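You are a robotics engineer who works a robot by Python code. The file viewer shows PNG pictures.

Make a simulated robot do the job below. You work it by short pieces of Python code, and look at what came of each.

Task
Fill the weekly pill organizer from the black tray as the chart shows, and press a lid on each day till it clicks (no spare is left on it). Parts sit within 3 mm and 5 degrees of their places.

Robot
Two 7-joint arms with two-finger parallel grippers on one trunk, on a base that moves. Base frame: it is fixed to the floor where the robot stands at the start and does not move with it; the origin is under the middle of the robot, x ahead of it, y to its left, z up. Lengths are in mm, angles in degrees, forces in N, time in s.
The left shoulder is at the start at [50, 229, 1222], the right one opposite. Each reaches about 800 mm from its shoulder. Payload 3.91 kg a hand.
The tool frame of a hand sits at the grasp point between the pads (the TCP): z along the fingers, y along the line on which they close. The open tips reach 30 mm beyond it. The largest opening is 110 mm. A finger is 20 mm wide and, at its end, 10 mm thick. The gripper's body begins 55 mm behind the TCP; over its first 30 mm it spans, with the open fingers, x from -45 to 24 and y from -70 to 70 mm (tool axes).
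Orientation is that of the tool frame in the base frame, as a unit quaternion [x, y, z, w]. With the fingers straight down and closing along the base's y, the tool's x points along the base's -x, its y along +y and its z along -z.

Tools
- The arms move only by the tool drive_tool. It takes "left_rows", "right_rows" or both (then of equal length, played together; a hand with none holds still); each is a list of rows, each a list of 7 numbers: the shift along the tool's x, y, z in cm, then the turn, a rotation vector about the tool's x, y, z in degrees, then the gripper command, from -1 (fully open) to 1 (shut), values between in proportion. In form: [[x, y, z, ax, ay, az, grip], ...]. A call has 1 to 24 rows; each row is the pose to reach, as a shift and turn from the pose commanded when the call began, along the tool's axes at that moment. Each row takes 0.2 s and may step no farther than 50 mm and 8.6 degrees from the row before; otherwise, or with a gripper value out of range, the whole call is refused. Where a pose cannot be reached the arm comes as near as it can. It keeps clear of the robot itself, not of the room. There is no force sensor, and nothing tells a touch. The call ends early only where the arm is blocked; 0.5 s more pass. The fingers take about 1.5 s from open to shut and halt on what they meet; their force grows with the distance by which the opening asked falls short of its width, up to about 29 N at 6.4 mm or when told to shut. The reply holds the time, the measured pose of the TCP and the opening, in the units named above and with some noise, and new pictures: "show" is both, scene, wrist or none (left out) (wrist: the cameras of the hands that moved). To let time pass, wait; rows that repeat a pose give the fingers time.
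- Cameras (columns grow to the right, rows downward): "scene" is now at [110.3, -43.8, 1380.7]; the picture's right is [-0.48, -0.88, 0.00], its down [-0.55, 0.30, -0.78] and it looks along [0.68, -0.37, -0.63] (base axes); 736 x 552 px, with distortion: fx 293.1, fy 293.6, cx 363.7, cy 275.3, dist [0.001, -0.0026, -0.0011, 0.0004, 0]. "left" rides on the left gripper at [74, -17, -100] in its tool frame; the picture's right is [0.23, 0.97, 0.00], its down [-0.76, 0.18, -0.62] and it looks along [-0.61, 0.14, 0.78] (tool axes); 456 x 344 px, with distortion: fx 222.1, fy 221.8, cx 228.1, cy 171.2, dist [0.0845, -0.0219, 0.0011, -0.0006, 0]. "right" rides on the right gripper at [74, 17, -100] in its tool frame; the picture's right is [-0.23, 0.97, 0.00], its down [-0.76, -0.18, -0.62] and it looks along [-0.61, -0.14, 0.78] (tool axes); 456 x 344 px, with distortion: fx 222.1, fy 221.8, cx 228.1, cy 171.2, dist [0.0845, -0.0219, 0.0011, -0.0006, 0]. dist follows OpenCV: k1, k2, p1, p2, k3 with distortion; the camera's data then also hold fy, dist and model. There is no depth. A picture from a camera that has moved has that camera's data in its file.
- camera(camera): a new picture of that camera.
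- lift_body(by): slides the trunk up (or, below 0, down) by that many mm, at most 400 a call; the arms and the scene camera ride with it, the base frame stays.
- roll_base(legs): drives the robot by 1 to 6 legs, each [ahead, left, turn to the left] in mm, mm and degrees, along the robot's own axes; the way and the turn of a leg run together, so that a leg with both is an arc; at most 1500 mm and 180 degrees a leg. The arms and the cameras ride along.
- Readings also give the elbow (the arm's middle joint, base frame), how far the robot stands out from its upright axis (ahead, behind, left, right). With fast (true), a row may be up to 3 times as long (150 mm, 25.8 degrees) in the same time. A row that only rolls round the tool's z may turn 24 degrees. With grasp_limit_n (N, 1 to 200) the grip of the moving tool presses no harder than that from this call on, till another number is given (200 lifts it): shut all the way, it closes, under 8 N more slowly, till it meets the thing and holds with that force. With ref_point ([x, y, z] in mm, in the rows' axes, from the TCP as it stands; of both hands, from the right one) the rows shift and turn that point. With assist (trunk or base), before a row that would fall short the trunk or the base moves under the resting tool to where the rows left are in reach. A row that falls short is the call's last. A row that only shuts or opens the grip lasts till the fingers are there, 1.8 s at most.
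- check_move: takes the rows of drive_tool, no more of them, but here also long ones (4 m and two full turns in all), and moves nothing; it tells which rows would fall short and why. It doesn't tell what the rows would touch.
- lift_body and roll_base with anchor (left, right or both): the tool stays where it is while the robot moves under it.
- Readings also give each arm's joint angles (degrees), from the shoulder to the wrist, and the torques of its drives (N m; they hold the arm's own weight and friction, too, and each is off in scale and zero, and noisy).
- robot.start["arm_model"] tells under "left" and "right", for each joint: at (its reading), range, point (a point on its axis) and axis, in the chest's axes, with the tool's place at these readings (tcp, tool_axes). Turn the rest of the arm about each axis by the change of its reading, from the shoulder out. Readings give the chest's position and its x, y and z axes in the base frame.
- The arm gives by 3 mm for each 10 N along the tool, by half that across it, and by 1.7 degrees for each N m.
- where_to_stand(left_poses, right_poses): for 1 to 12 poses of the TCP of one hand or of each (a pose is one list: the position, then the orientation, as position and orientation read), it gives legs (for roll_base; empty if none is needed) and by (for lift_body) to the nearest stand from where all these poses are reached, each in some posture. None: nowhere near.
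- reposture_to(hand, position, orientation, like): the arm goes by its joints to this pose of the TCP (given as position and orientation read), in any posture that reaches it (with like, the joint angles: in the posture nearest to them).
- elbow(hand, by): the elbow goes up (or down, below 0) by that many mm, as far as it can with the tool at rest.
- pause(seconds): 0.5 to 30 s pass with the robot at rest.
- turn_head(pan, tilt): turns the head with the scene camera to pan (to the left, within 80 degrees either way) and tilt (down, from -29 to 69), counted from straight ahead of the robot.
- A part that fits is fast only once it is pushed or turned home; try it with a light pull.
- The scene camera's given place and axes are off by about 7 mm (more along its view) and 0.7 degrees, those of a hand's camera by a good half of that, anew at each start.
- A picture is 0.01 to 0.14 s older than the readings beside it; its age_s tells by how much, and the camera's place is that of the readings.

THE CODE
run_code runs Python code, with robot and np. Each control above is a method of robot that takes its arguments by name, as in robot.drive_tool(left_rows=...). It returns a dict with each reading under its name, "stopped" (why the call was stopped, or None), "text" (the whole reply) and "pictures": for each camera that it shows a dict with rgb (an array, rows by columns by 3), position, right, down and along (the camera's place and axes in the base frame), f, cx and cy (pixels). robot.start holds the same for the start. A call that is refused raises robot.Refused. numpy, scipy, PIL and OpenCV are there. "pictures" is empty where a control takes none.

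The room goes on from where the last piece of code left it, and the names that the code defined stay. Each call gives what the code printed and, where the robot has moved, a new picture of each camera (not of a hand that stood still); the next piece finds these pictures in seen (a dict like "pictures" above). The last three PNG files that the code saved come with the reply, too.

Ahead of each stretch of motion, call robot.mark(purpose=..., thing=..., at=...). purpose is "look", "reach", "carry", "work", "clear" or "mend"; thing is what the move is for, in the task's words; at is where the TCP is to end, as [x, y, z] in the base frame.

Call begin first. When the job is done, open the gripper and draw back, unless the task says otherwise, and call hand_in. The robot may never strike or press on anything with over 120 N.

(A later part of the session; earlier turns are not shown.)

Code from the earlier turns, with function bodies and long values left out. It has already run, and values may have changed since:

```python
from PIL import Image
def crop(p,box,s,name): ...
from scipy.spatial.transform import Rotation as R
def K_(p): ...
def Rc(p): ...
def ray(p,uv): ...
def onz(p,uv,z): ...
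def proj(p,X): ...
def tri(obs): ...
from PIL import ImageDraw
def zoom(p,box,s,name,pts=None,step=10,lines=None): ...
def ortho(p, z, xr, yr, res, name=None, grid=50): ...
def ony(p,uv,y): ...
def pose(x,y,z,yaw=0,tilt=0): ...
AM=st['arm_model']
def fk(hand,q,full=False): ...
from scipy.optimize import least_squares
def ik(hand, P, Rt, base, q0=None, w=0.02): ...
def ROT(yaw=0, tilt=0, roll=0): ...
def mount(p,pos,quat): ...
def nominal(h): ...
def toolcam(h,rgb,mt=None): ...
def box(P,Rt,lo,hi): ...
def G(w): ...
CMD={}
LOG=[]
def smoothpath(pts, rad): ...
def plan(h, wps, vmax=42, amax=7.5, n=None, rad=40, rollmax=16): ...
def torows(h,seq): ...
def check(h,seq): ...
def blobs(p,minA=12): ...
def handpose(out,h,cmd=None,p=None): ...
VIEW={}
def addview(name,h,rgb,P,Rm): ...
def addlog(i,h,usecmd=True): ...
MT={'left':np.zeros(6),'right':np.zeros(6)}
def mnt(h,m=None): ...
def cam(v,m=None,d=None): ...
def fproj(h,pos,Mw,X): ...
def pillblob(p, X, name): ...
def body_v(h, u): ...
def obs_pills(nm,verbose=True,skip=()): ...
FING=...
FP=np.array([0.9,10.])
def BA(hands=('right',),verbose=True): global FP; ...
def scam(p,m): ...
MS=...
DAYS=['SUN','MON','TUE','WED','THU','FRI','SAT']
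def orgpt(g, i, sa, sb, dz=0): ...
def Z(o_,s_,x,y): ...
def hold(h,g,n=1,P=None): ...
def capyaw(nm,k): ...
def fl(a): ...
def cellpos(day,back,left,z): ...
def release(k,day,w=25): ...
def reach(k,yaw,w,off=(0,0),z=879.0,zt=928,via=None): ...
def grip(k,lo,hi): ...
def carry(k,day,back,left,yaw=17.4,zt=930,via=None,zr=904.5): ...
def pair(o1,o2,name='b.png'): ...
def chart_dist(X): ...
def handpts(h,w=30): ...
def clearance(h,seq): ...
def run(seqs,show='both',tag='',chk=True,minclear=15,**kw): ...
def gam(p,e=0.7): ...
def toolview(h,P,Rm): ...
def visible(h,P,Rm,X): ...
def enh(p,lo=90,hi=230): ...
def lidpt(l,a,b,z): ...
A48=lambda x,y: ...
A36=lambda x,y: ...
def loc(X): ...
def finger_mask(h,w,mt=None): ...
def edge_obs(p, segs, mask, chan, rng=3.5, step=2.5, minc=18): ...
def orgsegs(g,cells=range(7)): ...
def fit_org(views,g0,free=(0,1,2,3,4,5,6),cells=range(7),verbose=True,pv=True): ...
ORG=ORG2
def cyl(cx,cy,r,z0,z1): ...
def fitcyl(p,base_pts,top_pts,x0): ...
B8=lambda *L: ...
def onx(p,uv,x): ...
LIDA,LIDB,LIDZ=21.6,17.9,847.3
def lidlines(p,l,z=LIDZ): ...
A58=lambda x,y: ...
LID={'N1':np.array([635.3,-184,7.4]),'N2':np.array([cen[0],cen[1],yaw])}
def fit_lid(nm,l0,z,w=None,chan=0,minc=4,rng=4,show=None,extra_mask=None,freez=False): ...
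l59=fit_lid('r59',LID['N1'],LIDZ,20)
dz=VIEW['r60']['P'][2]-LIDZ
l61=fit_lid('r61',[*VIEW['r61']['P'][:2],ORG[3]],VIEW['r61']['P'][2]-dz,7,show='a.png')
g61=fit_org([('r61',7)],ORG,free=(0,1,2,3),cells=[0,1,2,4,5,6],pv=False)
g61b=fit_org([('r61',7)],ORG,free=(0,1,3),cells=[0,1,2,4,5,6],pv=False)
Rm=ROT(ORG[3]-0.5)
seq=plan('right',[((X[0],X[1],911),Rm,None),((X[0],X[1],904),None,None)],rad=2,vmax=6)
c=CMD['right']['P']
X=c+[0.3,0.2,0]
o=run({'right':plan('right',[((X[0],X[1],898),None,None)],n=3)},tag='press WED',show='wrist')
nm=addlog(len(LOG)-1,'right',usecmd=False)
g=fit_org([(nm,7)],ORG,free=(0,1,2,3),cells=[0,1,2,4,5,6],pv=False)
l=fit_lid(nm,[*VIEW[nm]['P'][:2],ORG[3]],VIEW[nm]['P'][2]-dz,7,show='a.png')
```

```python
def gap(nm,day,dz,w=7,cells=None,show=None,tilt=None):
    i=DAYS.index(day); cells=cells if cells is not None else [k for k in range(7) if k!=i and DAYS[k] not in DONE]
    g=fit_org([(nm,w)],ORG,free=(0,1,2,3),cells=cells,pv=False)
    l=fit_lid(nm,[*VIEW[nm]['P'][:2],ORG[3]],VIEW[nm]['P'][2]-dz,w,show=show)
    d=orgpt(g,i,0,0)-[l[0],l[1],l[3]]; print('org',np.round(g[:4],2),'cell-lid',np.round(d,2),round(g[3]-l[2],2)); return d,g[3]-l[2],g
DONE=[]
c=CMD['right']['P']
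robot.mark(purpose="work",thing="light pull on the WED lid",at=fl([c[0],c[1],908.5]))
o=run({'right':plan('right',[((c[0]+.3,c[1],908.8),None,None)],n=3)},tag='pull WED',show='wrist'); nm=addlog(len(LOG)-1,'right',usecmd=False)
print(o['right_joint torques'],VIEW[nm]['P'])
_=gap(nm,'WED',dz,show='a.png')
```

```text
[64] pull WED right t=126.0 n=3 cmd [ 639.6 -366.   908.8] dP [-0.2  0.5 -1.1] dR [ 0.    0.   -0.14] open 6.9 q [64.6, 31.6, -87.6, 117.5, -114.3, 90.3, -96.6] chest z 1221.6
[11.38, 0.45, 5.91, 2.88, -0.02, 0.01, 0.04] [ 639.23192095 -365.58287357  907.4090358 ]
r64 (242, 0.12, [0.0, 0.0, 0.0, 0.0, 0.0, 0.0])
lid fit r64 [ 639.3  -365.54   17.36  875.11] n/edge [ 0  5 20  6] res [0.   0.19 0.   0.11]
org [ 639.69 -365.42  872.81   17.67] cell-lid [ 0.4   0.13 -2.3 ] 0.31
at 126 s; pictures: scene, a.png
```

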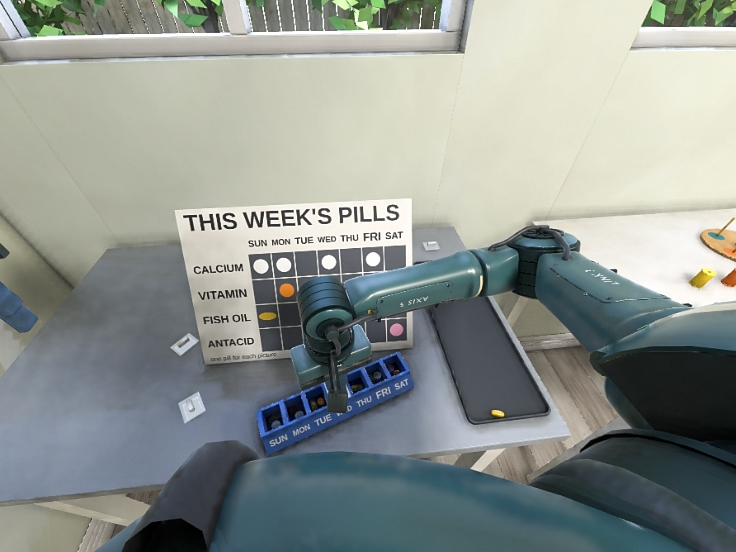

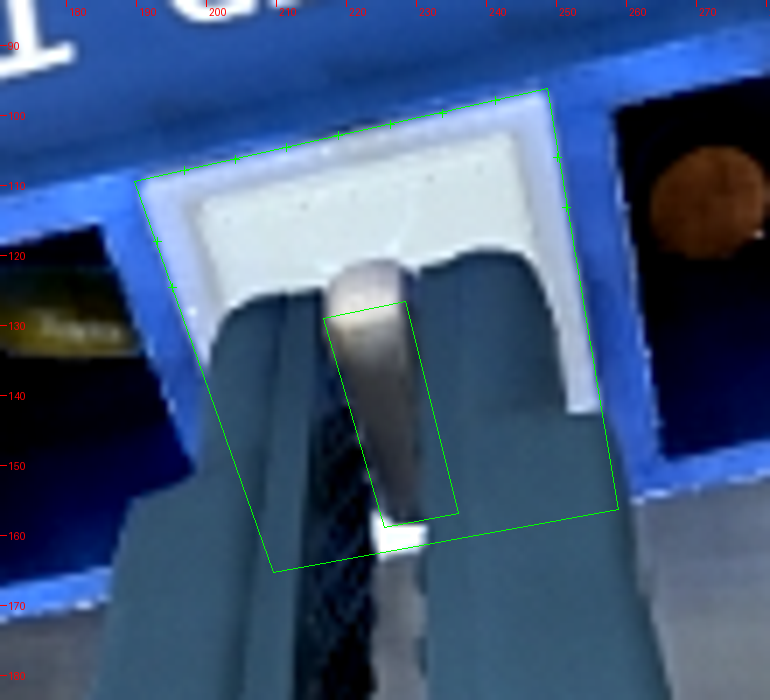

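```python
DONE.append('WED')
LID.update(N3=np.array([785,-52,-42.]),R1=np.array([1047,-661,90.]),R2=np.array([1045,-473.5,-53.5]),M=np.array([1110,-241,1.]),L1=np.array([1018,-133,25.]))
def swivel_sols(h,P,Rm,base,q0,n=25):
    # family of postures along the elbow's circle
    Rb=R.from_euler('z',base[2],degrees=True).as_matrix(); c=np.array([base[0],base[1],base[3]])
    S=c+Rb@np.array(AM[h]['point'][1]); W=np.array(P)-Rm[:,2]*190; d=np.linalg.norm(W-S)
    if d>609: return d,[]
    a=(310.7**2-300.7**2+d*d)/(2*d); r=np.sqrt(310.7**2-a*a); ax=(W-S)/d
    up=np.array([0,0,1.])-ax*ax[2];up/=np.linalg.norm(up); out=np.cross(ax,up)*(1 if h=='right' else -1)
    rg=np.array(AM[h]['range']); res=[]; q=np.array(q0,float)
    for ang in (90,120,150,60,30,0):
        E=S+ax*a+r*(up*np.cos(np.radians(ang))+out*np.sin(np.radians(ang)))
        Pc=Rb.T@(np.array(P)-c);Rc_=Rb.T@Rm;Ec=Rb.T@(E-c)
        def f(q):
            p,r_,pts=fk(h,q,True);return np.r_[p-Pc,R.from_matrix(r_@Rc_.T).as_rotvec()*300,(pts[3]-Ec)*0.3]
        so=least_squares(f,np.clip(q if ang!=60 else res[0][1],rg[:,0]+.1,rg[:,1]-.1),bounds=(rg[:,0],rg[:,1]),max_nfev=40); q=so.x
        t=np.linspace(0,1,25)[:,None]; pts=fk(h,q,True)[2]@Rb.T+c
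        cl=chart_dist(np.r_[pts[3]+t*(pts[5]-pts[3]),pts[1]+t*(pts[3]-pts[1])]).min()
        res.append((ang,q,np.linalg.norm(so.fun),cl,pts[3]))
    return d,sorted(res,key=lambda r:r[0])
def report(h,base,T,q0):
    Rb=R.from_euler('z',base[2],degrees=True).as_matrix();S=np.array([base[0],base[1],base[3]])+Rb@np.array(AM[h]['point'][1])
    print('base',base,'shoulder',np.round(S))
    for nm_,P,Rm in T:
        d,res=swivel_sols(h,P,Rm,base,q0)
        print(' ',nm_,'d',round(d),' | '.join(f"{a}:{'ok' if e<1.5 else 'X'} cl{cl:.0f}" for a,q,e,cl,E in res))
        if res: print('     q90',np.round(res[3][1]),'q30',np.round(res[1][1]))
for base in [(295,-560,55,1280),(295,-560,70,1280)]:
    report('right',base,[('R1 -90',(1047,-661,879),ROT(-90)),('R1 +90',(1047,-661,879),ROT(90)),('R2 -53',(1045,-473.5,879),ROT(-53.5)),('R2 hover',(1000,-560,930),ROT(-53.5)),('SUN',cellpos('SUN',0,0,906),ROT(17.7)),('TUE',cellpos('TUE',0,0,906),ROT(17.7)),('SAT',cellpos('SAT',0,0,906),ROT(17.7))],[50,70,-70,60,-100,70,-60])
```

```text
base (295, -560, 55, 1280) shoulder [ 511. -650. 1280.]
  R1 -90 d 576 0:X cl167 | 30:ok cl171 | 60:ok cl179 | 90:ok cl180 | 120:ok cl172 | 150:ok cl154
     q90 [ 24.  68. -35.  47. -99.  70. -66.] q30 [  86.   68. -147.   47.  -40.   49.  -75.]
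  R1 +90 d 576 0:X cl130 | 30:X cl132 | 60:X cl134 | 90:X cl136 | 120:X cl136 | 150:X cl136
     q90 [  88.   77. -147.   81. -121.   25. -172.] q30 [  88.   76. -147.   81. -120.   26. -172.]
  R2 -53 d 601 0:X cl60 | 30:ok cl62 | 60:ok cl55 | 90:ok cl44 | 120:ok cl31 | 150:ok cl15
     q90 [ 60.  48. -72.  29. -95.  70. -92.] q30 [  79.   43. -144.   29.  -34.   57.  -99.]
  R2 hover d 522 0:X cl117 | 30:X cl117 | 60:ok cl117 | 90:ok cl111 | 120:ok cl99 | 150:ok cl79
     q90 [  33.   73.  -44.   70. -101.   76.  -79.] q30 [ 104.   68. -147.   69.  -65.   53.  -83.]
  SUN d 444 0:X cl248 | 30:X cl239 | 60:ok cl212 | 90:ok cl138 | 120:ok cl121 | 150:ok cl158
     q90 [  71.   26. -100.   94. -109.   74.  -70.] q30 [ 104.    4. -147.   94.  -72.   35.  -70.]
  TUE d 388 0:X cl230 | 30:X cl219 | 60:ok cl189 | 90:ok cl119 | 120:ok cl121 | 150:ok cl160
     q90 [  68.   40.  -99.  109. -114.   74.  -69.] q30 [ 105.   17. -147.  109.  -91.   37.  -58.]
  SAT d 302 0:X cl171 | 30:X cl163 | 60:ok cl157 | 90:ok cl153 | 120:ok cl160 | 150:ok cl171
     q90 [  41.   68.  -77.  128. -125.   76.  -80.] q30 [ 101.   51. -147.  127. -117.   50.  -59.]
base (295, -560, 70, 1280) shoulder [ 527. -591. 1280.]
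  R1 -90 d 565 0:X cl154 | 30:X cl166 | 60:ok cl174 | 90:ok cl173 | 120:ok cl162 | 150:ok cl140
     q90 [ -36.   65.   29.   52. -100.   71.  -69.] q30 [-66.  90.   5.  51. -41.  47. -80.]
  R1 +90 d 565 0:X cl150 | 30:X cl153 | 60:X cl155 | 90:X cl157 | 120:X cl157 | 150:X cl156
     q90 [ -66.  105.  -30.   57. -164.  -39. -110.] q30 [ -66.  106.  -31.   58. -164.  -38. -108.]
  R2 -53 d 571 0:X cl87 | 30:X cl88 | 60:ok cl76 | 90:ok cl57 | 120:ok cl38 | 150:ok cl18
     q90 [  19.   69.  -29.   49. -100.   70.  -87.] q30 [  87.   70. -147.   49.  -42.   48.  -96.]
  R2 hover d 500 0:ok cl115 | 30:ok cl118 | 60:ok cl116 | 90:ok cl109 | 120:ok cl94 | 150:X cl79
     q90 [ 134.  111. -143.   78. -102.   76.  -82.] q30 [-19. 106. -41.  78. -48.  40. -93.]
  SUN d 389 0:X cl249 | 30:X cl238 | 60:ok cl198 | 90:ok cl113 | 120:ok cl93 | 150:ok cl136
     q90 [  65.   47.  -95.  109. -114.   74.  -62.] q30 [ 104.   26. -147.  108.  -92.   39.  -52.]
  TUE d 335 0:X cl214 | 30:X cl202 | 60:ok cl176 | 90:ok cl98 | 120:ok cl105 | 150:ok cl153
     q90 [  56.   60.  -89.  121. -120.   75.  -63.] q30 [ 103.   40. -147.  120. -108.   45.  -45.]
  SAT d 263 0:X cl174 | 30:ok cl170 | 60:ok cl151 | 90:ok cl157 | 120:ok cl167 | 150:ok cl171
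     q90 [ -40.   69.    0.  137. -133.   76.  -84.] q30 [ -59.  124.   -4.  137. -142.   35.  -34.]
at 126 s; pictures: none, as the robot has not moved
```

```python
c=CMD['right']['P']
robot.mark(purpose="clear",thing="lid on WED",at=fl([c[0],c[1],906]))
P=np.array([c[0],c[1],906.0])
o=run({'right':hold('right',1.0,2,P)+hold('right',G(20),1,P)},tag='release WED',show='wrist'); nm=addlog(len(LOG)-1,'right')
zoom(enh(cam(nm),20,220),(135,70,325,200),5,'b.png')
l=LID['N2']
robot.mark(purpose="reach",thing="lid",at=fl([l[0],l[1],879]))
sr=plan('right',[((c[0],c[1],945),None,None),((620,-720,1050),ROT(-35),None)],rad=30,vmax=[25,42])
sl=plan('left',[((l[0]-5,l[1]+2,975),ROT(l[2]),20)],n=len(sr))
o=run({'right':sr,'left':sl},tag='over N2'); nm=addlog(len(LOG)-1,'left'); p=cam(nm)
zoom(enh(p,20,220),(100,20,330,200),5,'a.png',lines=lidlines(p,l))
```

```text
[65] release WED right t=126.8 n=3 cmd [ 639.6 -366.   906. ] dP [-0.  -0.4  0.5] dR [ 0.02 -0.11 -0.14] open 20.0 q [64.4, 31.6, -87.8, 117.3, -114.6, 90.0, -96.6] chest z 1221.8
[66] over N2 right t=129.7 n=12 cmd [ 620. -720. 1050.] dP [ 1.5 -1.1  0.4] dR [ 0.33 -0.1   0.09] open 20.0 q [71.3, 114.0, -71.4, 137.3, -83.8, 85.2, -105.9] chest z 1221.5
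[66] over N2 left t=129.7 n=12 cmd [ 646.7 -105.6  975. ] dP [ 1.  -0.8  0.8] dR [-0.14  0.08 -0.17] open 20.1 q [83.1, 45.9, -92.1, 112.0, 83.0, -85.3, 82.5] chest z 1221.5
at 130 s; pictures: scene, right, left, b.png, a.png
```

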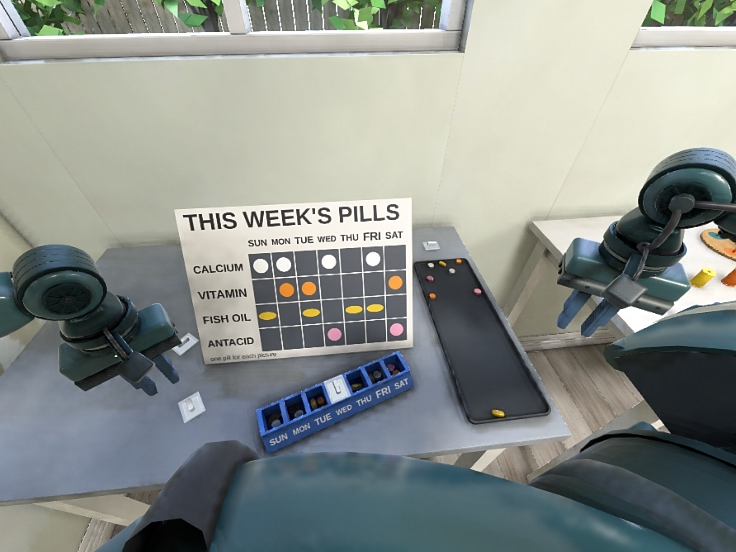

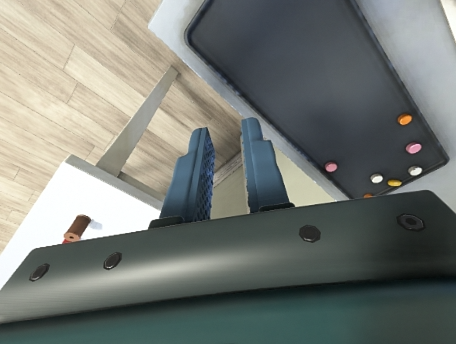

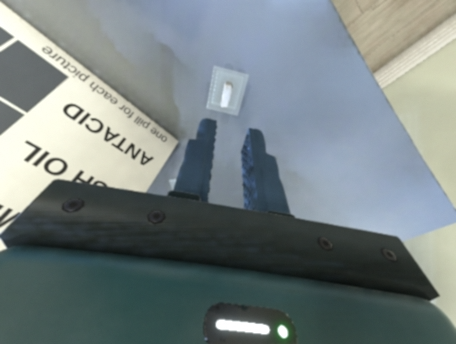

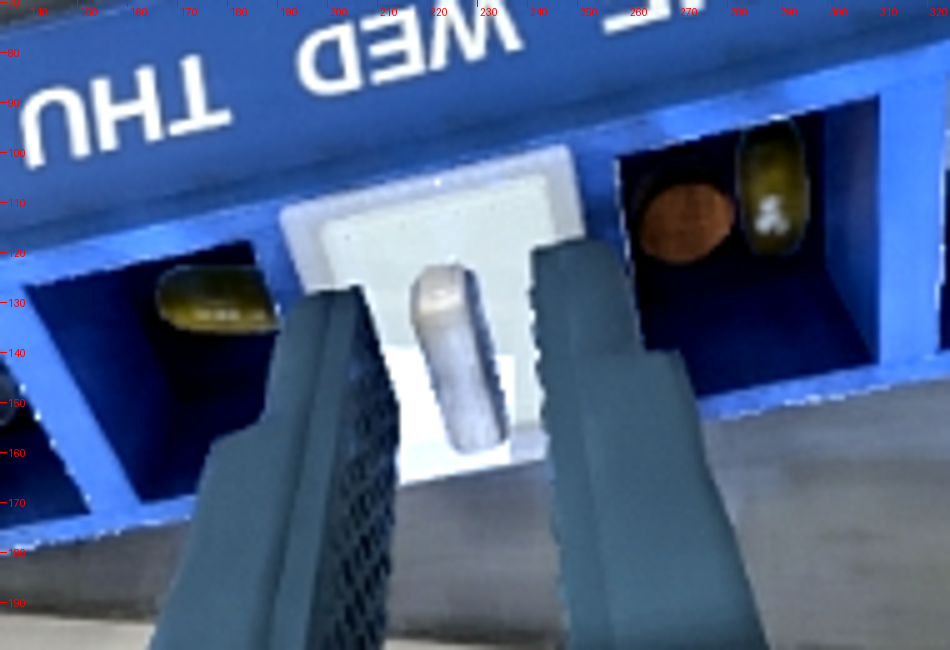

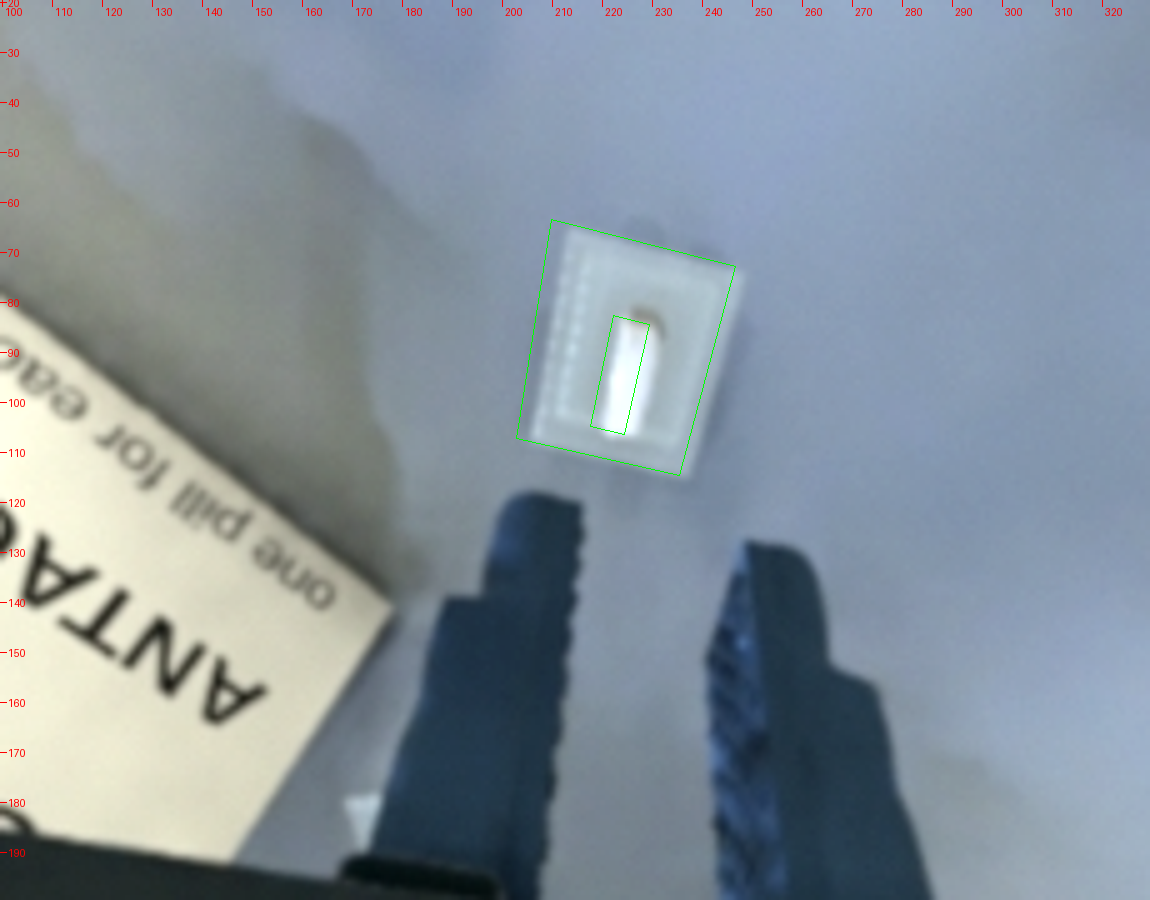

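```python
rR=LOG[54]['out']['pictures']['right']['rgb']; rL=VIEW['l66']['rgb']
def tile(rgb,cs,r=18,s=8):
    return np.hstack([np.array(Image.fromarray(np.clip(rgb[v-r:v+r,u-r:u+r].astype(float)*2.0,0,255).astype(np.uint8)).resize((2*r*s,2*r*s),Image.BICUBIC)) for u,v in cs])
cR=[(39,272),(112,261),(310,233),(411,222)];cL=[(73,206),(156,217),(326,244),(390,255)]
im=Image.fromarray(np.vstack([tile(rR,cR),tile(VIEW['l0']['rgb'],cL)]));d=ImageDraw.Draw(im)
for i in range(4):
    for j in range(2):
        x,y=i*288+148,j*288+148; d.line([(x-6,y),(x+6,y)],fill='lime');d.line([(x,y-6),(x,y+6)],fill='lime')
im.save('a.png')
zoom(VIEW['l0']['rgb'],(170,105,290,175),9,'b.png')
Image.fromarray(np.hstack([np.array(zoom(VIEW['lP3']['rgb'],(110,90,170,160),9,'c.png')),np.array(zoom(VIEW['lS0']['rgb'],(285,130,345,200),9,'c.png'))])).save('c.png')
```

```text
at 130 s; pictures: a.png, b.png, c.png
```

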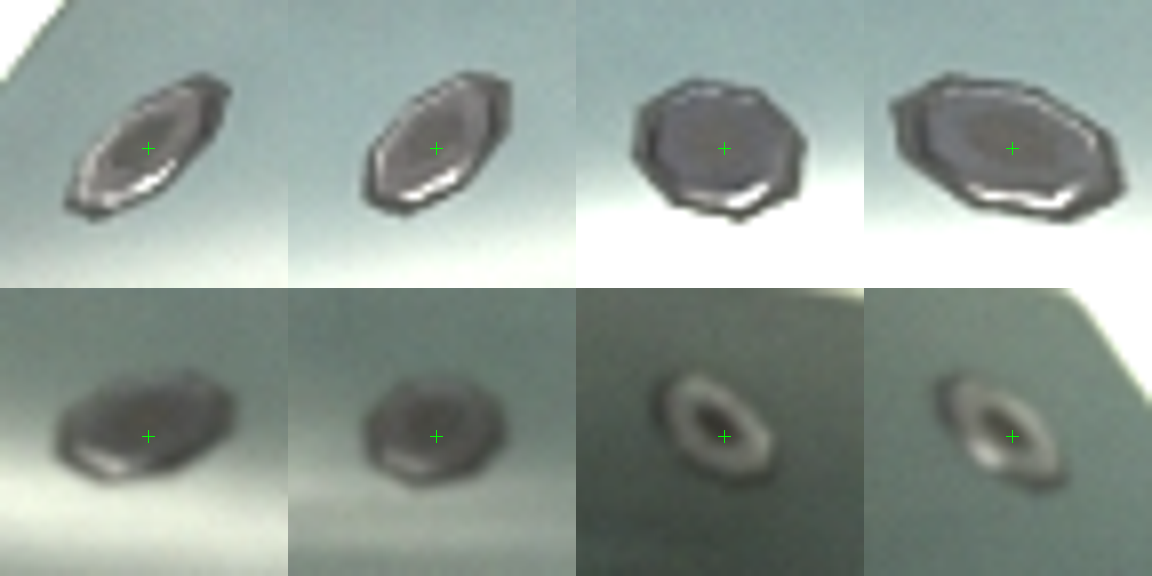

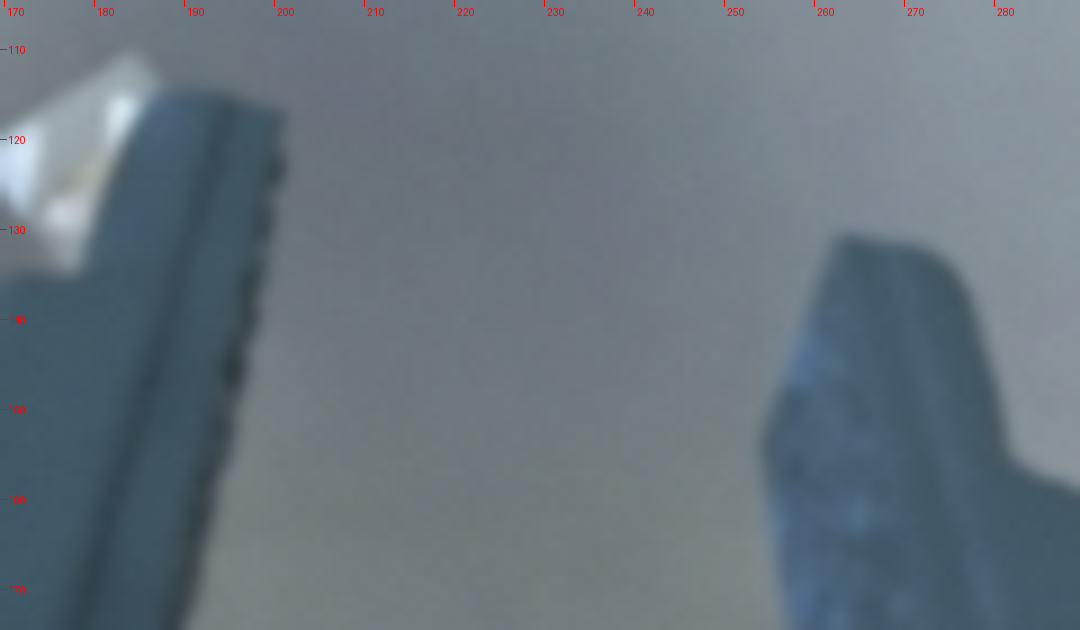

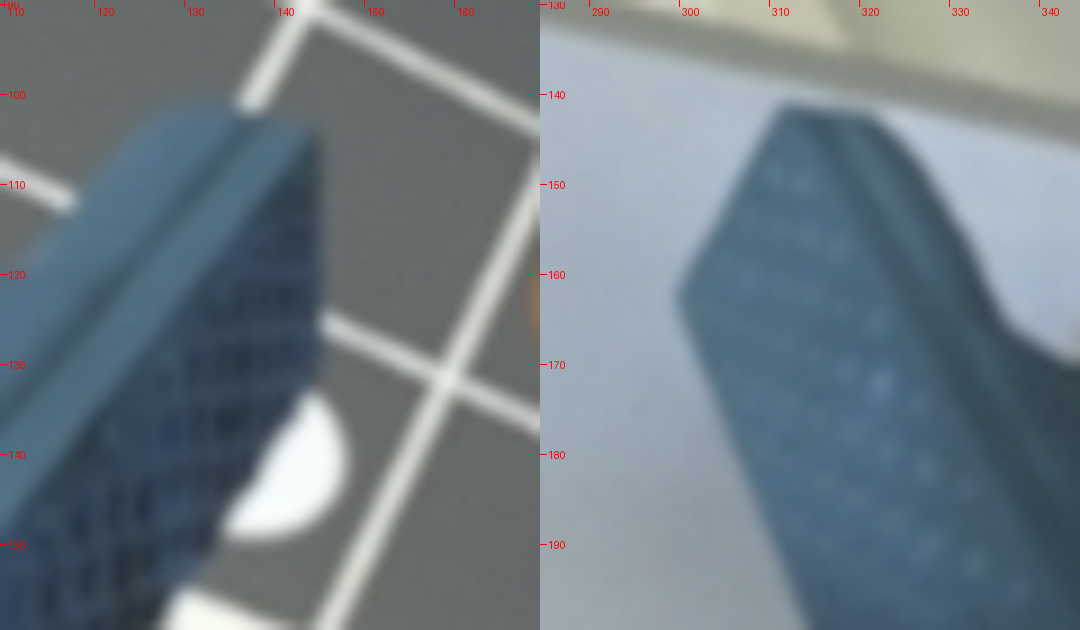

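```python
sR=np.array([(39-0.1,272-0.2),(112+0.1,261-0.6),(310-0.6,233+0.0),(411-0.5,222+0.0)])
sL=np.array([(73-0.3,206-1.2),(156-0.3,217-0.8),(326-1.2,244-0.9),(390-1.1,255-0.6)])
tcR=toolcam('right',None,mnt('right'))
for x in(18,20,22,24): print(x,[np.round(onx(tcR,u,x),1).tolist() for u in sR])
FING['left']=[(110,10,-1,(145,103.7)),(110,-10,-1,(145.3,131.5)),(110,10,1,(311.3,140.8)),(110,-10,1,(299.3,162.5)),(40,10,-1,(201.3,116.8)),(40,10,1,(262.7,130.3)),(40,-10,1,(253.7,153.5)),(20,10,-1,(216,119.8)),(20,10,1,(248.8,127.3))]
n2=LID['N2']
wobs=[('l66',lidpt(n2,a*LIDA,b*LIDB,LIDZ),Z((100,20),5,x,y)) for a,b,x,y in[(-1,-1,566,226),(-1,1,746,271),(1,1,691,479),(1,-1,530,442)]]
c0_=cam('l0')
wobs+=[('l0',lidpt(n2,a*LIDA,b*LIDB,LIDZ),proj(c0_,[860-y*.3,20-x*.3,848])) for a,b,x,y in[(1,-1,417,604),(1,1,316,665),(-1,1,388,787),(-1,-1,487,726)]]
wobs+=[('l0',lidpt([635.55,-184.2,7.5],a*LIDA,b*LIDB,LIDZ),proj(c0_,[860-y*.3,20-x*.3,848])) for a,b,x,y in[(1,1,587,686),(1,-1,702,672)]]
def f(x,split=False):
    m=x[:6]; t,M=mnt('left',m); r={}
    r['prior']=m/[2.5,2.5,4,.4,.4,.4]
    X=np.array([[np.sign(fx)*FP[1],sy*(w/2+FP[0]),30] for w,fx,sy,_ in FING['left']])
    r['fing']=(fproj('left',t,M,X)-np.array([q[3] for q in FING['left']])).ravel()/0.7
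    Xs=np.array([[x[6],y,x[9]] for y in(-x[7],-x[8],x[8],x[7])])
    r['sL']=(fproj('left',t,M,Xs)-sL).ravel()/0.6
    tR,MR=mnt('right',MT['right']+np.r_[x[10:13],0,0,0]); r['sR']=(fproj('right',tR,MR,Xs)-sR).ravel()/0.6; r['pR']=x[10:13]/0.4
    r['w']=np.concatenate([proj(cam(n,m,np.r_[x[13:16] if n=='l66' else x[16:19],0,0,0]),X)-uv for n,X,uv in wobs])/0.6; r['pw']=x[13:19]/0.6
    return r if split else np.concatenate(list(r.values()))
so=least_squares(f,np.r_[np.zeros(6),20,45,25,-62,np.zeros(9)],loss='soft_l1')
print(np.round(so.x,2)); print({k:np.round(v,1).tolist() for k,v in f(so.x,True).items()})
MT['left']=so.x[:6]
print(np.round(np.sqrt(np.diag(np.linalg.inv(so.jac.T@so.jac)))[:6],2))
l=fit_lid('l66',n2,LIDZ,20,minc=2,show='a.png');print(n2)
```

```text
18 [[18.0, -51.6, -60.6], [18.0, -29.1, -60.6], [18.0, 26.2, -60.3], [18.0, 49.0, -60.3]]
20 [[20.0, -49.0, -62.0], [20.0, -27.3, -62.0], [20.0, 25.8, -61.7], [20.0, 47.8, -61.7]]
22 [[22.0, -46.4, -63.3], [22.0, -25.6, -63.3], [22.0, 25.4, -63.1], [22.0, 46.5, -63.0]]
24 [[24.0, -43.8, -64.7], [24.0, -23.8, -64.6], [24.0, 25.1, -64.4], [24.0, 45.3, -64.4]]
[ 7.900e-01  3.000e+00 -3.290e+00  3.500e-01 -6.500e-01 -3.700e-01
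  2.248e+01  4.585e+01  2.518e+01 -6.378e+01 -1.000e-01  2.700e-01
  2.000e-02 -4.500e-01 -6.200e-01 -2.800e-01 -0.000e+00 -5.700e-01
  5.000e-02]
{'prior': [0.3, 1.2, -0.8, 0.9, -1.6, -0.9], 'fing': [0.1, 0.5, -0.0, -0.2, 0.3, -0.1, 0.3, 0.4, 0.4, 0.2, -0.3, 0.1, 0.3, 0.2, 1.1, 0.8, -1.0, -0.1], 'sL': [-0.3, -0.4, 0.3, -0.0, 0.2, 0.1, -0.3, 0.0], 'sR': [-0.4, -0.9, 0.1, -0.8, 0.3, 0.6, -0.2, 1.0], 'pR': [-0.2, 0.7, 0.1], 'w': [-0.0, -0.1, 0.0, 0.2, -0.2, -0.8, 0.1, -0.7, 0.2, -0.1, -0.1, -0.2, -0.8, -0.1, -1.1, -0.3, 0.3, 0.0, 0.2, 0.5], 'pw': [-0.8, -1.0, -0.5, -0.0, -0.9, 0.1]}
[0.48 0.41 0.37 0.14 0.17 0.11]
lid fit l66 [ 652.47 -106.61   30.85  847.3 ] n/edge [20 25 20 25] res [-0.24  0.09 -0.18  0.07]
[ 651.74737202 -107.5722911    31.27311562]
at 130 s; pictures: a.png
```

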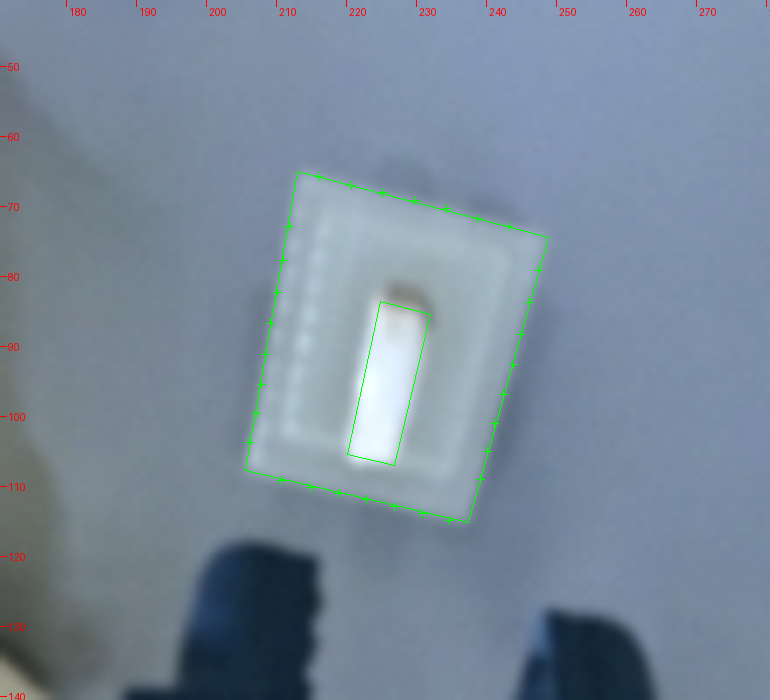

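```python
l=np.array([652.1,-107.0,31.0])
o=run({'left':plan('left',[((l[0],l[1],915),ROT(l[2]),20),((l[0],l[1],879.3),None,None)],rad=15,vmax=[35,20])},tag='at N2'); nm=addlog(len(LOG)-1,'left')
lf=fit_lid(nm,l,LIDZ,20,minc=2,show='a.png'); print(VIEW[nm]['P'],o['left_joint torques'])
```

```text
[67] at N2 left t=131.4 n=6 cmd [ 652.1 -107.   879.3] dP [ 0.8 -1.7  0.4] dR [-0.14  0.08  0.1 ] open 20.1 q [74.3, 42.3, -98.1, 104.7, 73.8, -75.3, 81.3] chest z 1219.8
lid fit l67 [ 652.3  -106.53   30.76  847.3 ] n/edge [10  4 20  5] res [-0.49  0.15 -0.09  0.14]
[ 652.70751402 -107.7670311   879.32394834] [10.7, 1.39, 6.18, 1.32, -0.02, 0.15, -0.02]
at 131 s; pictures: scene, left, a.png
```

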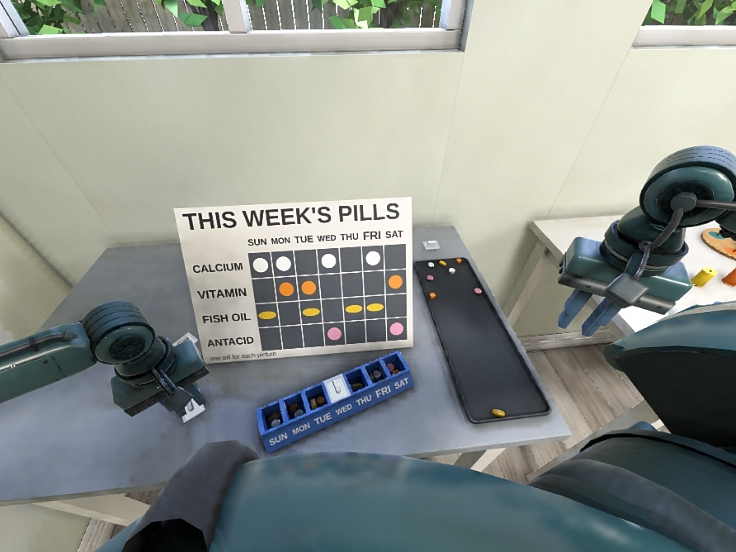

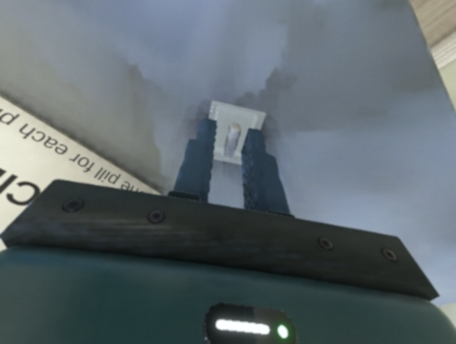

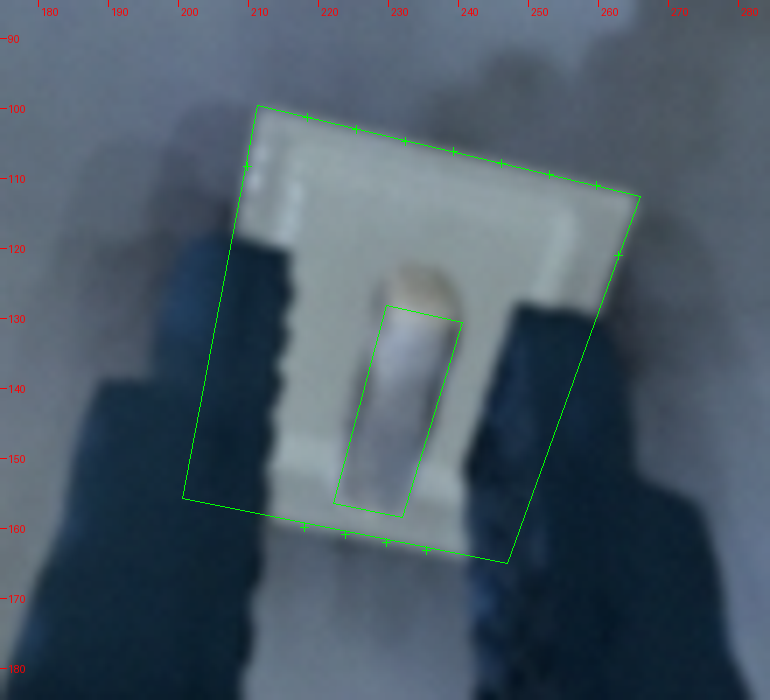

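```python
def lid_over(h,day,zt=930,via=None,Rm=None,off=(0,0,0)):
    X=cellpos(day,0,0,916)+np.array(off); c=CMD[h]['P']
    robot.mark(purpose="carry",thing=f"lid to {day}",at=fl(X-[0,0,10]))
    wps=[((c[0],c[1],zt),None,None)]+(via or [])+[((X[0],X[1],zt),ROT(ORG[3]) if Rm is None else Rm,None),(X,None,None)]
    seq=plan(h,wps,rad=[18]+[50]*(len(wps)-3)+[12],vmax=[25]+[40]*(len(wps)-2)+[15])
    out=run({h:seq},tag='over '+day); return addlog(len(LOG)-1,h)
def gap(nm,day,dz,w=7,cells=None,show=None):
    i=DAYS.index(day); cells=cells if cells is not None else [k for k in range(7) if k!=i and DAYS[k] not in DONE]
    g=fit_org([(nm,w)],ORG,free=(0,1,2,3),cells=cells,pv=False)
    l=fit_lid(nm,[*VIEW[nm]['P'][:2],ORG[3]],VIEW[nm]['P'][2]-dz,w,minc=3)
    d=orgpt(g,i,0,0)-[l[0],l[1],l[3]]; print('org',np.round(g[:4],2),'cell-lid',np.round(d,2),round(g[3]-l[2],2))
    if show:
        p=cam(nm); L=[proj(p,np.array([orgpt(g,k,a,b) for a,b in[(1,1),(1,-1),(-1,-1),(-1,1),(1,1)]])) for k in range(7)]
        zoom(enh(p,10,220),(135,70,325,200),5.5,show,lines=L+lidlines(p,l,l[3])[:1])
    return d,g[3]-l[2],g
o=run({'left':hold('left',1.0)},tag='grip N2',grasp_limit_n=25,show='wrist')
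assert 3<o['left_opening']<11
nm=addlog(len(LOG)-1,'left'); dz=VIEW[nm]['P'][2]-LIDZ; print(dz)
nm=lid_over('left','TUE',zt=928)
d,dy,g=gap(nm,'TUE',dz,show='a.png')
```

```text
[68] grip N2 left t=132.2 n=1 cmd [ 652.1 -107.   879.3] dP [ 0.8 -1.6  0.4] dR [-0.14  0.08  0.1 ] open 7.0 q [74.3, 42.3, -98.0, 104.7, 73.7, -75.3, 81.3] chest z 1219.8
32.02515540121135
[69] over TUE left t=134.6 n=10 cmd [ 628.6 -330.   916. ] dP [ 0.2 -1.6 -0.5] dR [-0.13  0.1   0.28] open 6.9 q [75.8, 8.8, -97.6, 102.4, 74.2, -83.7, 98.4] chest z 1222.6
l69 (188, 0.26, [0.0, 0.0, 0.0, 0.0, 0.0, 0.0])
lid fit l69 [ 629.04 -330.6    18.03  883.83] n/edge [ 0  5 20  5] res [0.   0.41 0.03 0.53]
org [ 640.82 -365.51  871.36   17.26] cell-lid [  0.52   1.31 -12.46] -0.77
at 135 s; pictures: scene, left, a.png
```

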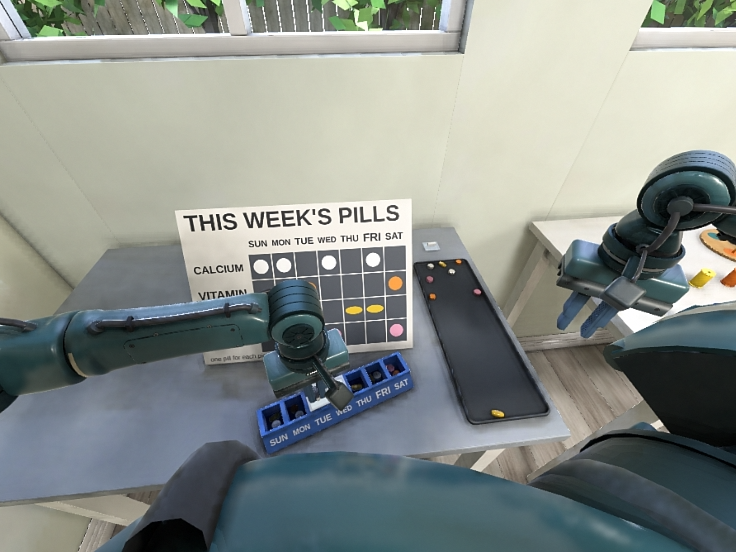

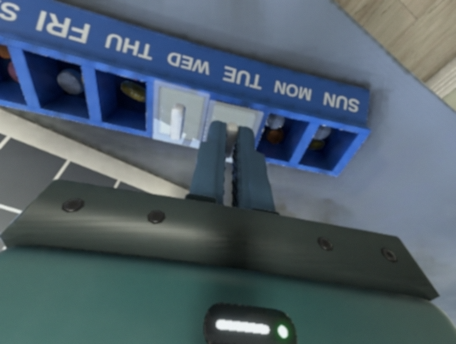

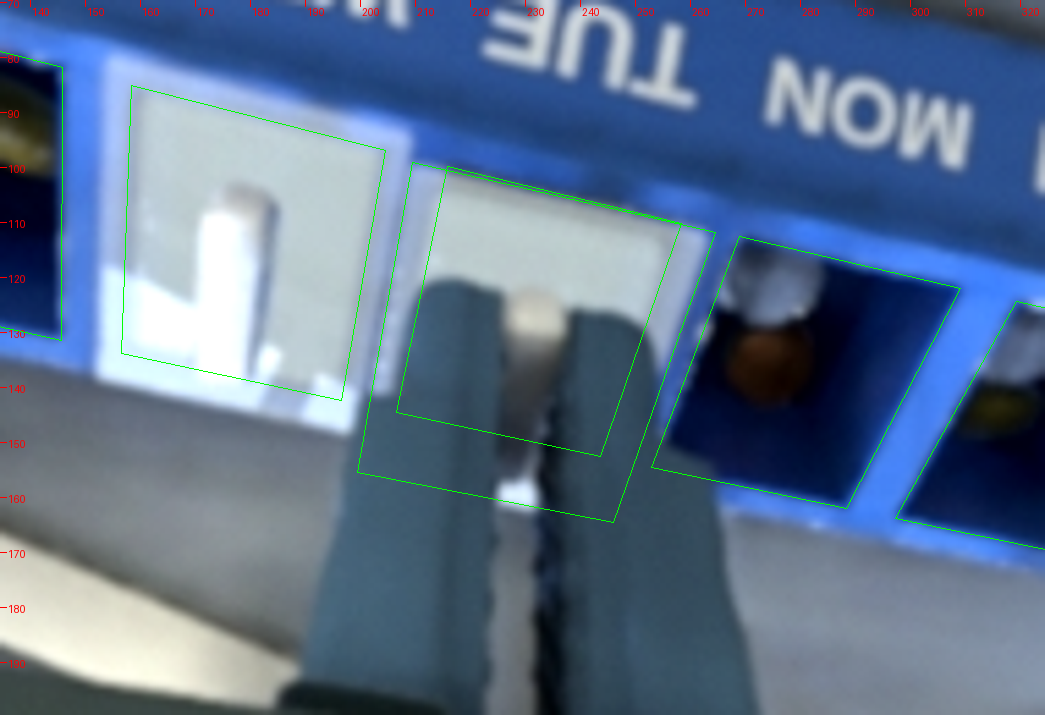

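```python
def seat(h,day,d,dy,dz,gapf=None):
    gapf=gapf or gap
    c=CMD[h]['P']; X=c+[d[0],d[1],0]; Rm=R.from_euler('z',dy*0.8,degrees=True).as_matrix()@CMD[h]['R']
    zh=c[2]+d[2]+2.3   # commanded height at which the lid would be home
    seq=plan(h,[((X[0],X[1],zh+5),Rm,None),((X[0],X[1],zh-1.5),None,None)],rad=2,vmax=6)
    out=run({h:seq},tag='set '+day,show='wrist'); nm=addlog(len(LOG)-1,h,usecmd=False); print(out[h+'_joint torques'])
    d2,dy2,g=gapf(nm,day,dz,show='a.png')
    return zh,d2,dy2
def press_pull(h,day,zh,d2,dz,gapf=None,depth=8.5,up=3.5):
    gapf=gapf or gap
    c=CMD[h]['P']; X=c+[d2[0]*.6,d2[1]*.6,0]
    robot.mark(purpose="work",thing=f"press the lid on {day} till it clicks",at=fl([X[0],X[1],zh]))
    out=run({h:plan(h,[((X[0],X[1],zh-depth),None,None)],n=3)},tag='press '+day,show='wrist'); nm=addlog(len(LOG)-1,h,usecmd=False); print(out[h+'_joint torques'])
    dp,_,g=gapf(nm,day,dz)
    robot.mark(purpose="work",thing=f"light pull on the {day} lid",at=fl([X[0],X[1],zh+up]))
    out=run({h:plan(h,[((X[0],X[1],zh+up),None,None)],n=3)},tag='pull '+day,show='wrist'); nm=addlog(len(LOG)-1,h,usecmd=False); print(out[h+'_joint torques'])
    du,_,g=gapf(nm,day,dz,show='b.png')
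    return dp,du
zh,d2,dy2=seat('left','TUE',d,dy,dz); print(zh)
if np.hypot(*d2[:2])<1.2 and d2[2]>-4.6:
    dp,du=press_pull('left','TUE',zh,d2,dz)
```

```text
[70] set TUE left t=135.4 n=4 cmd [ 629.2 -328.7  904.3] dP [-1.9 -1.2  4.3] dR [-0.13  0.1  -0.03] open 6.9 q [75.0, 8.9, -98.4, 101.9, 73.2, -82.9, 97.1] chest z 1222.7
[8.66, 0.34, 4.56, 0.41, -0.1, 0.36, -0.04]
l70 (178, 0.24, [0.0, 0.0, 0.0, 0.0, 0.0, 0.0])
lid fit l70 [ 628.73 -329.56   16.97  876.47] n/edge [ 0  6 20  5] res [ 0.    0.05 -0.02  0.09]
org [ 640.73 -365.42  872.81   17.39] cell-lid [ 0.67  0.34 -3.66] 0.41
905.8374227713227
[71] press TUE left t=136.2 n=3 cmd [ 629.6 -328.5  897.3] dP [ 0.3 -1.9  9.6] dR [-0.24  0.08 -0.14] open 6.9 q [74.8, 8.9, -98.4, 101.5, 73.2, -82.8, 96.7] chest z 1223.5
[5.6, -0.44, 0.9, -2.02, -0.91, 0.96, -0.03]
l71 (177, 0.27, [0.0, 0.0, 0.0, 0.0, 0.0, 0.0])
lid fit l71 [ 629.59 -329.94   16.8   874.85] n/edge [ 0  6 20  5] res [0.   0.04 0.02 0.05]
org [ 641.68 -366.    872.29   17.4 ] cell-lid [ 0.75  0.13 -2.57] 0.6
[72] pull TUE left t=137.3 n=3 cmd [ 629.6 -328.5  909.3] dP [ 0.4 -2.   0.2] dR [ 0.1   0.13 -0.03] open 6.9 q [75.0, 9.0, -98.0, 101.9, 73.4, -83.3, 96.9] chest z 1223.5
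[12.12, 0.02, 6.91, 1.53, -0.03, -0.02, 0.01]
l72 (166, 0.3, [0.0, 0.0, 0.0, 0.0, 0.0, 0.0])
lid fit l72 [ 630.63 -329.11   16.82  876.79] n/edge [ 0  6 20  5] res [ 0.    0.04 -0.    0.03]
org [ 642.6  -364.94  874.04   17.37] cell-lid [ 0.64  0.37 -2.75] 0.55
at 137 s; pictures: scene, left, a.png, b.png
```

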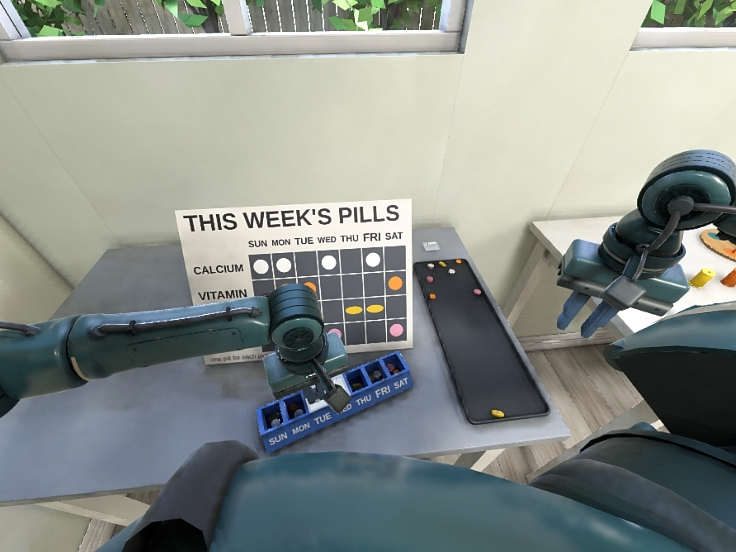

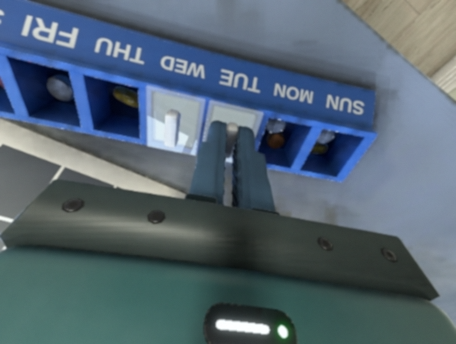

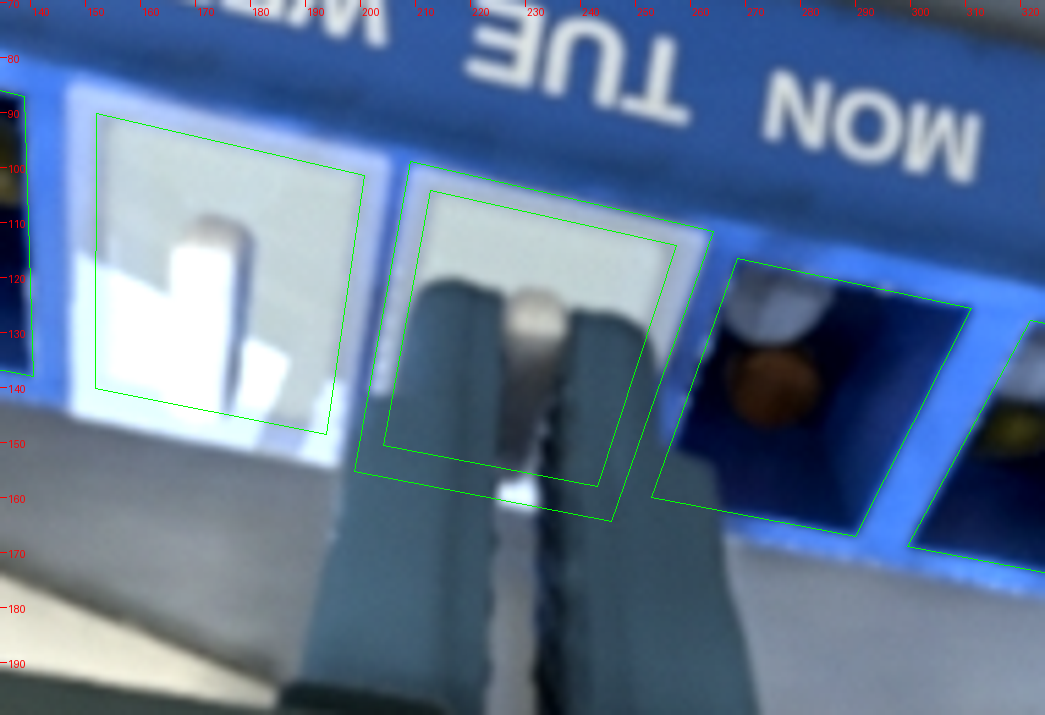

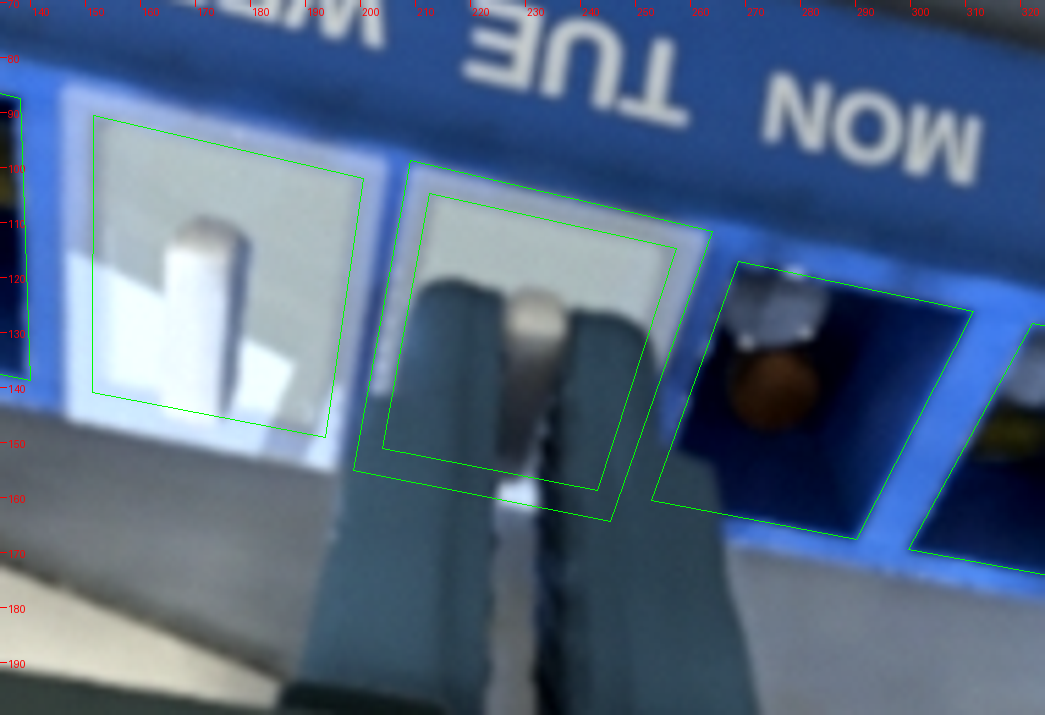

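```python
DONE.append('TUE')
def letgo(h,day,zh,w=20):
    c=CMD[h]['P']; P=np.array([c[0],c[1],zh+0.5])
    robot.mark(purpose="clear",thing=f"lid on {day}",at=fl(P))
    out=run({h:hold(h,1.0,2,P)+hold(h,G(w),1,P)},tag='release '+day,show='wrist'); return addlog(len(LOG)-1,h)
sA=scam(LOG[66]['out']['pictures']['scene'],MS); sB=scam(LOG[0]['out']['pictures']['scene'],MS)
pl=cam('l0'); MTs=MT['left'].copy()
q=[onz(pl,proj(c0_,[860-y*.3,20-x*.3,848]),LIDZ) for x,y in[(316,231),(222,340)]];print(q)
e=q[0]-q[1]; yaw=np.degrees(np.arctan2(e[1],e[0])); n=np.array([-e[1],e[0],0])/np.linalg.norm(e); cen=(q[0]+q[1])/2+n*LIDB
LID['N3']=np.array([cen[0],cen[1],yaw]); print(LID['N3'],np.linalg.norm(e))
nm=letgo('left','TUE',zh)
l=LID['N3']; c=CMD['left']['P']
robot.mark(purpose="reach",thing="lid",at=fl([l[0],l[1],879]))
seq=plan('left',[((c[0],c[1],935),None,None),((680,-70,940),ROT(-25),None),((l[0],l[1],935),ROT(l[2]),20),((l[0],l[1],912),None,None)],rad=[18,60,18],vmax=[25,42,40,20])
print(clearance('left',seq))
o=run({'left':seq},tag='over N3'); nm=addlog(len(LOG)-1,'left')
lf=fit_lid(nm,l,LIDZ,20,minc=2,show='a.png')
```

```text
[array([793.04283877, -80.58258685, 847.3       ]), array([759.76440595, -51.88236654, 847.3       ])]
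[788.09402582 -52.67723907 -40.77537261] 43.944928459813276
[73] release TUE left t=138.1 n=3 cmd [ 629.6 -328.5  906.3] dP [0.7 0.5 1.1] dR [ 0.1   0.13 -0.03] open 20.1 q [74.8, 9.0, -98.2, 101.7, 73.2, -83.1, 96.8] chest z 1223.7
12.36867940569432
Traceback (most recent call last):
  File "code64", line 17, in <module>
    o=run({'left':seq},tag='over N3'); nm=addlog(len(LOG)-1,'left')
  File "code30", line 41, in run
    if c<minclear: raise RuntimeError(f'chart clearance {c:.0f}')
                   ^^^^^^^^^^^^^^^^^^^^^^^^^^^^^^^^^^^^^^^^^^^^^^
RuntimeError: chart clearance 12
at 138 s; pictures: scene, left
```

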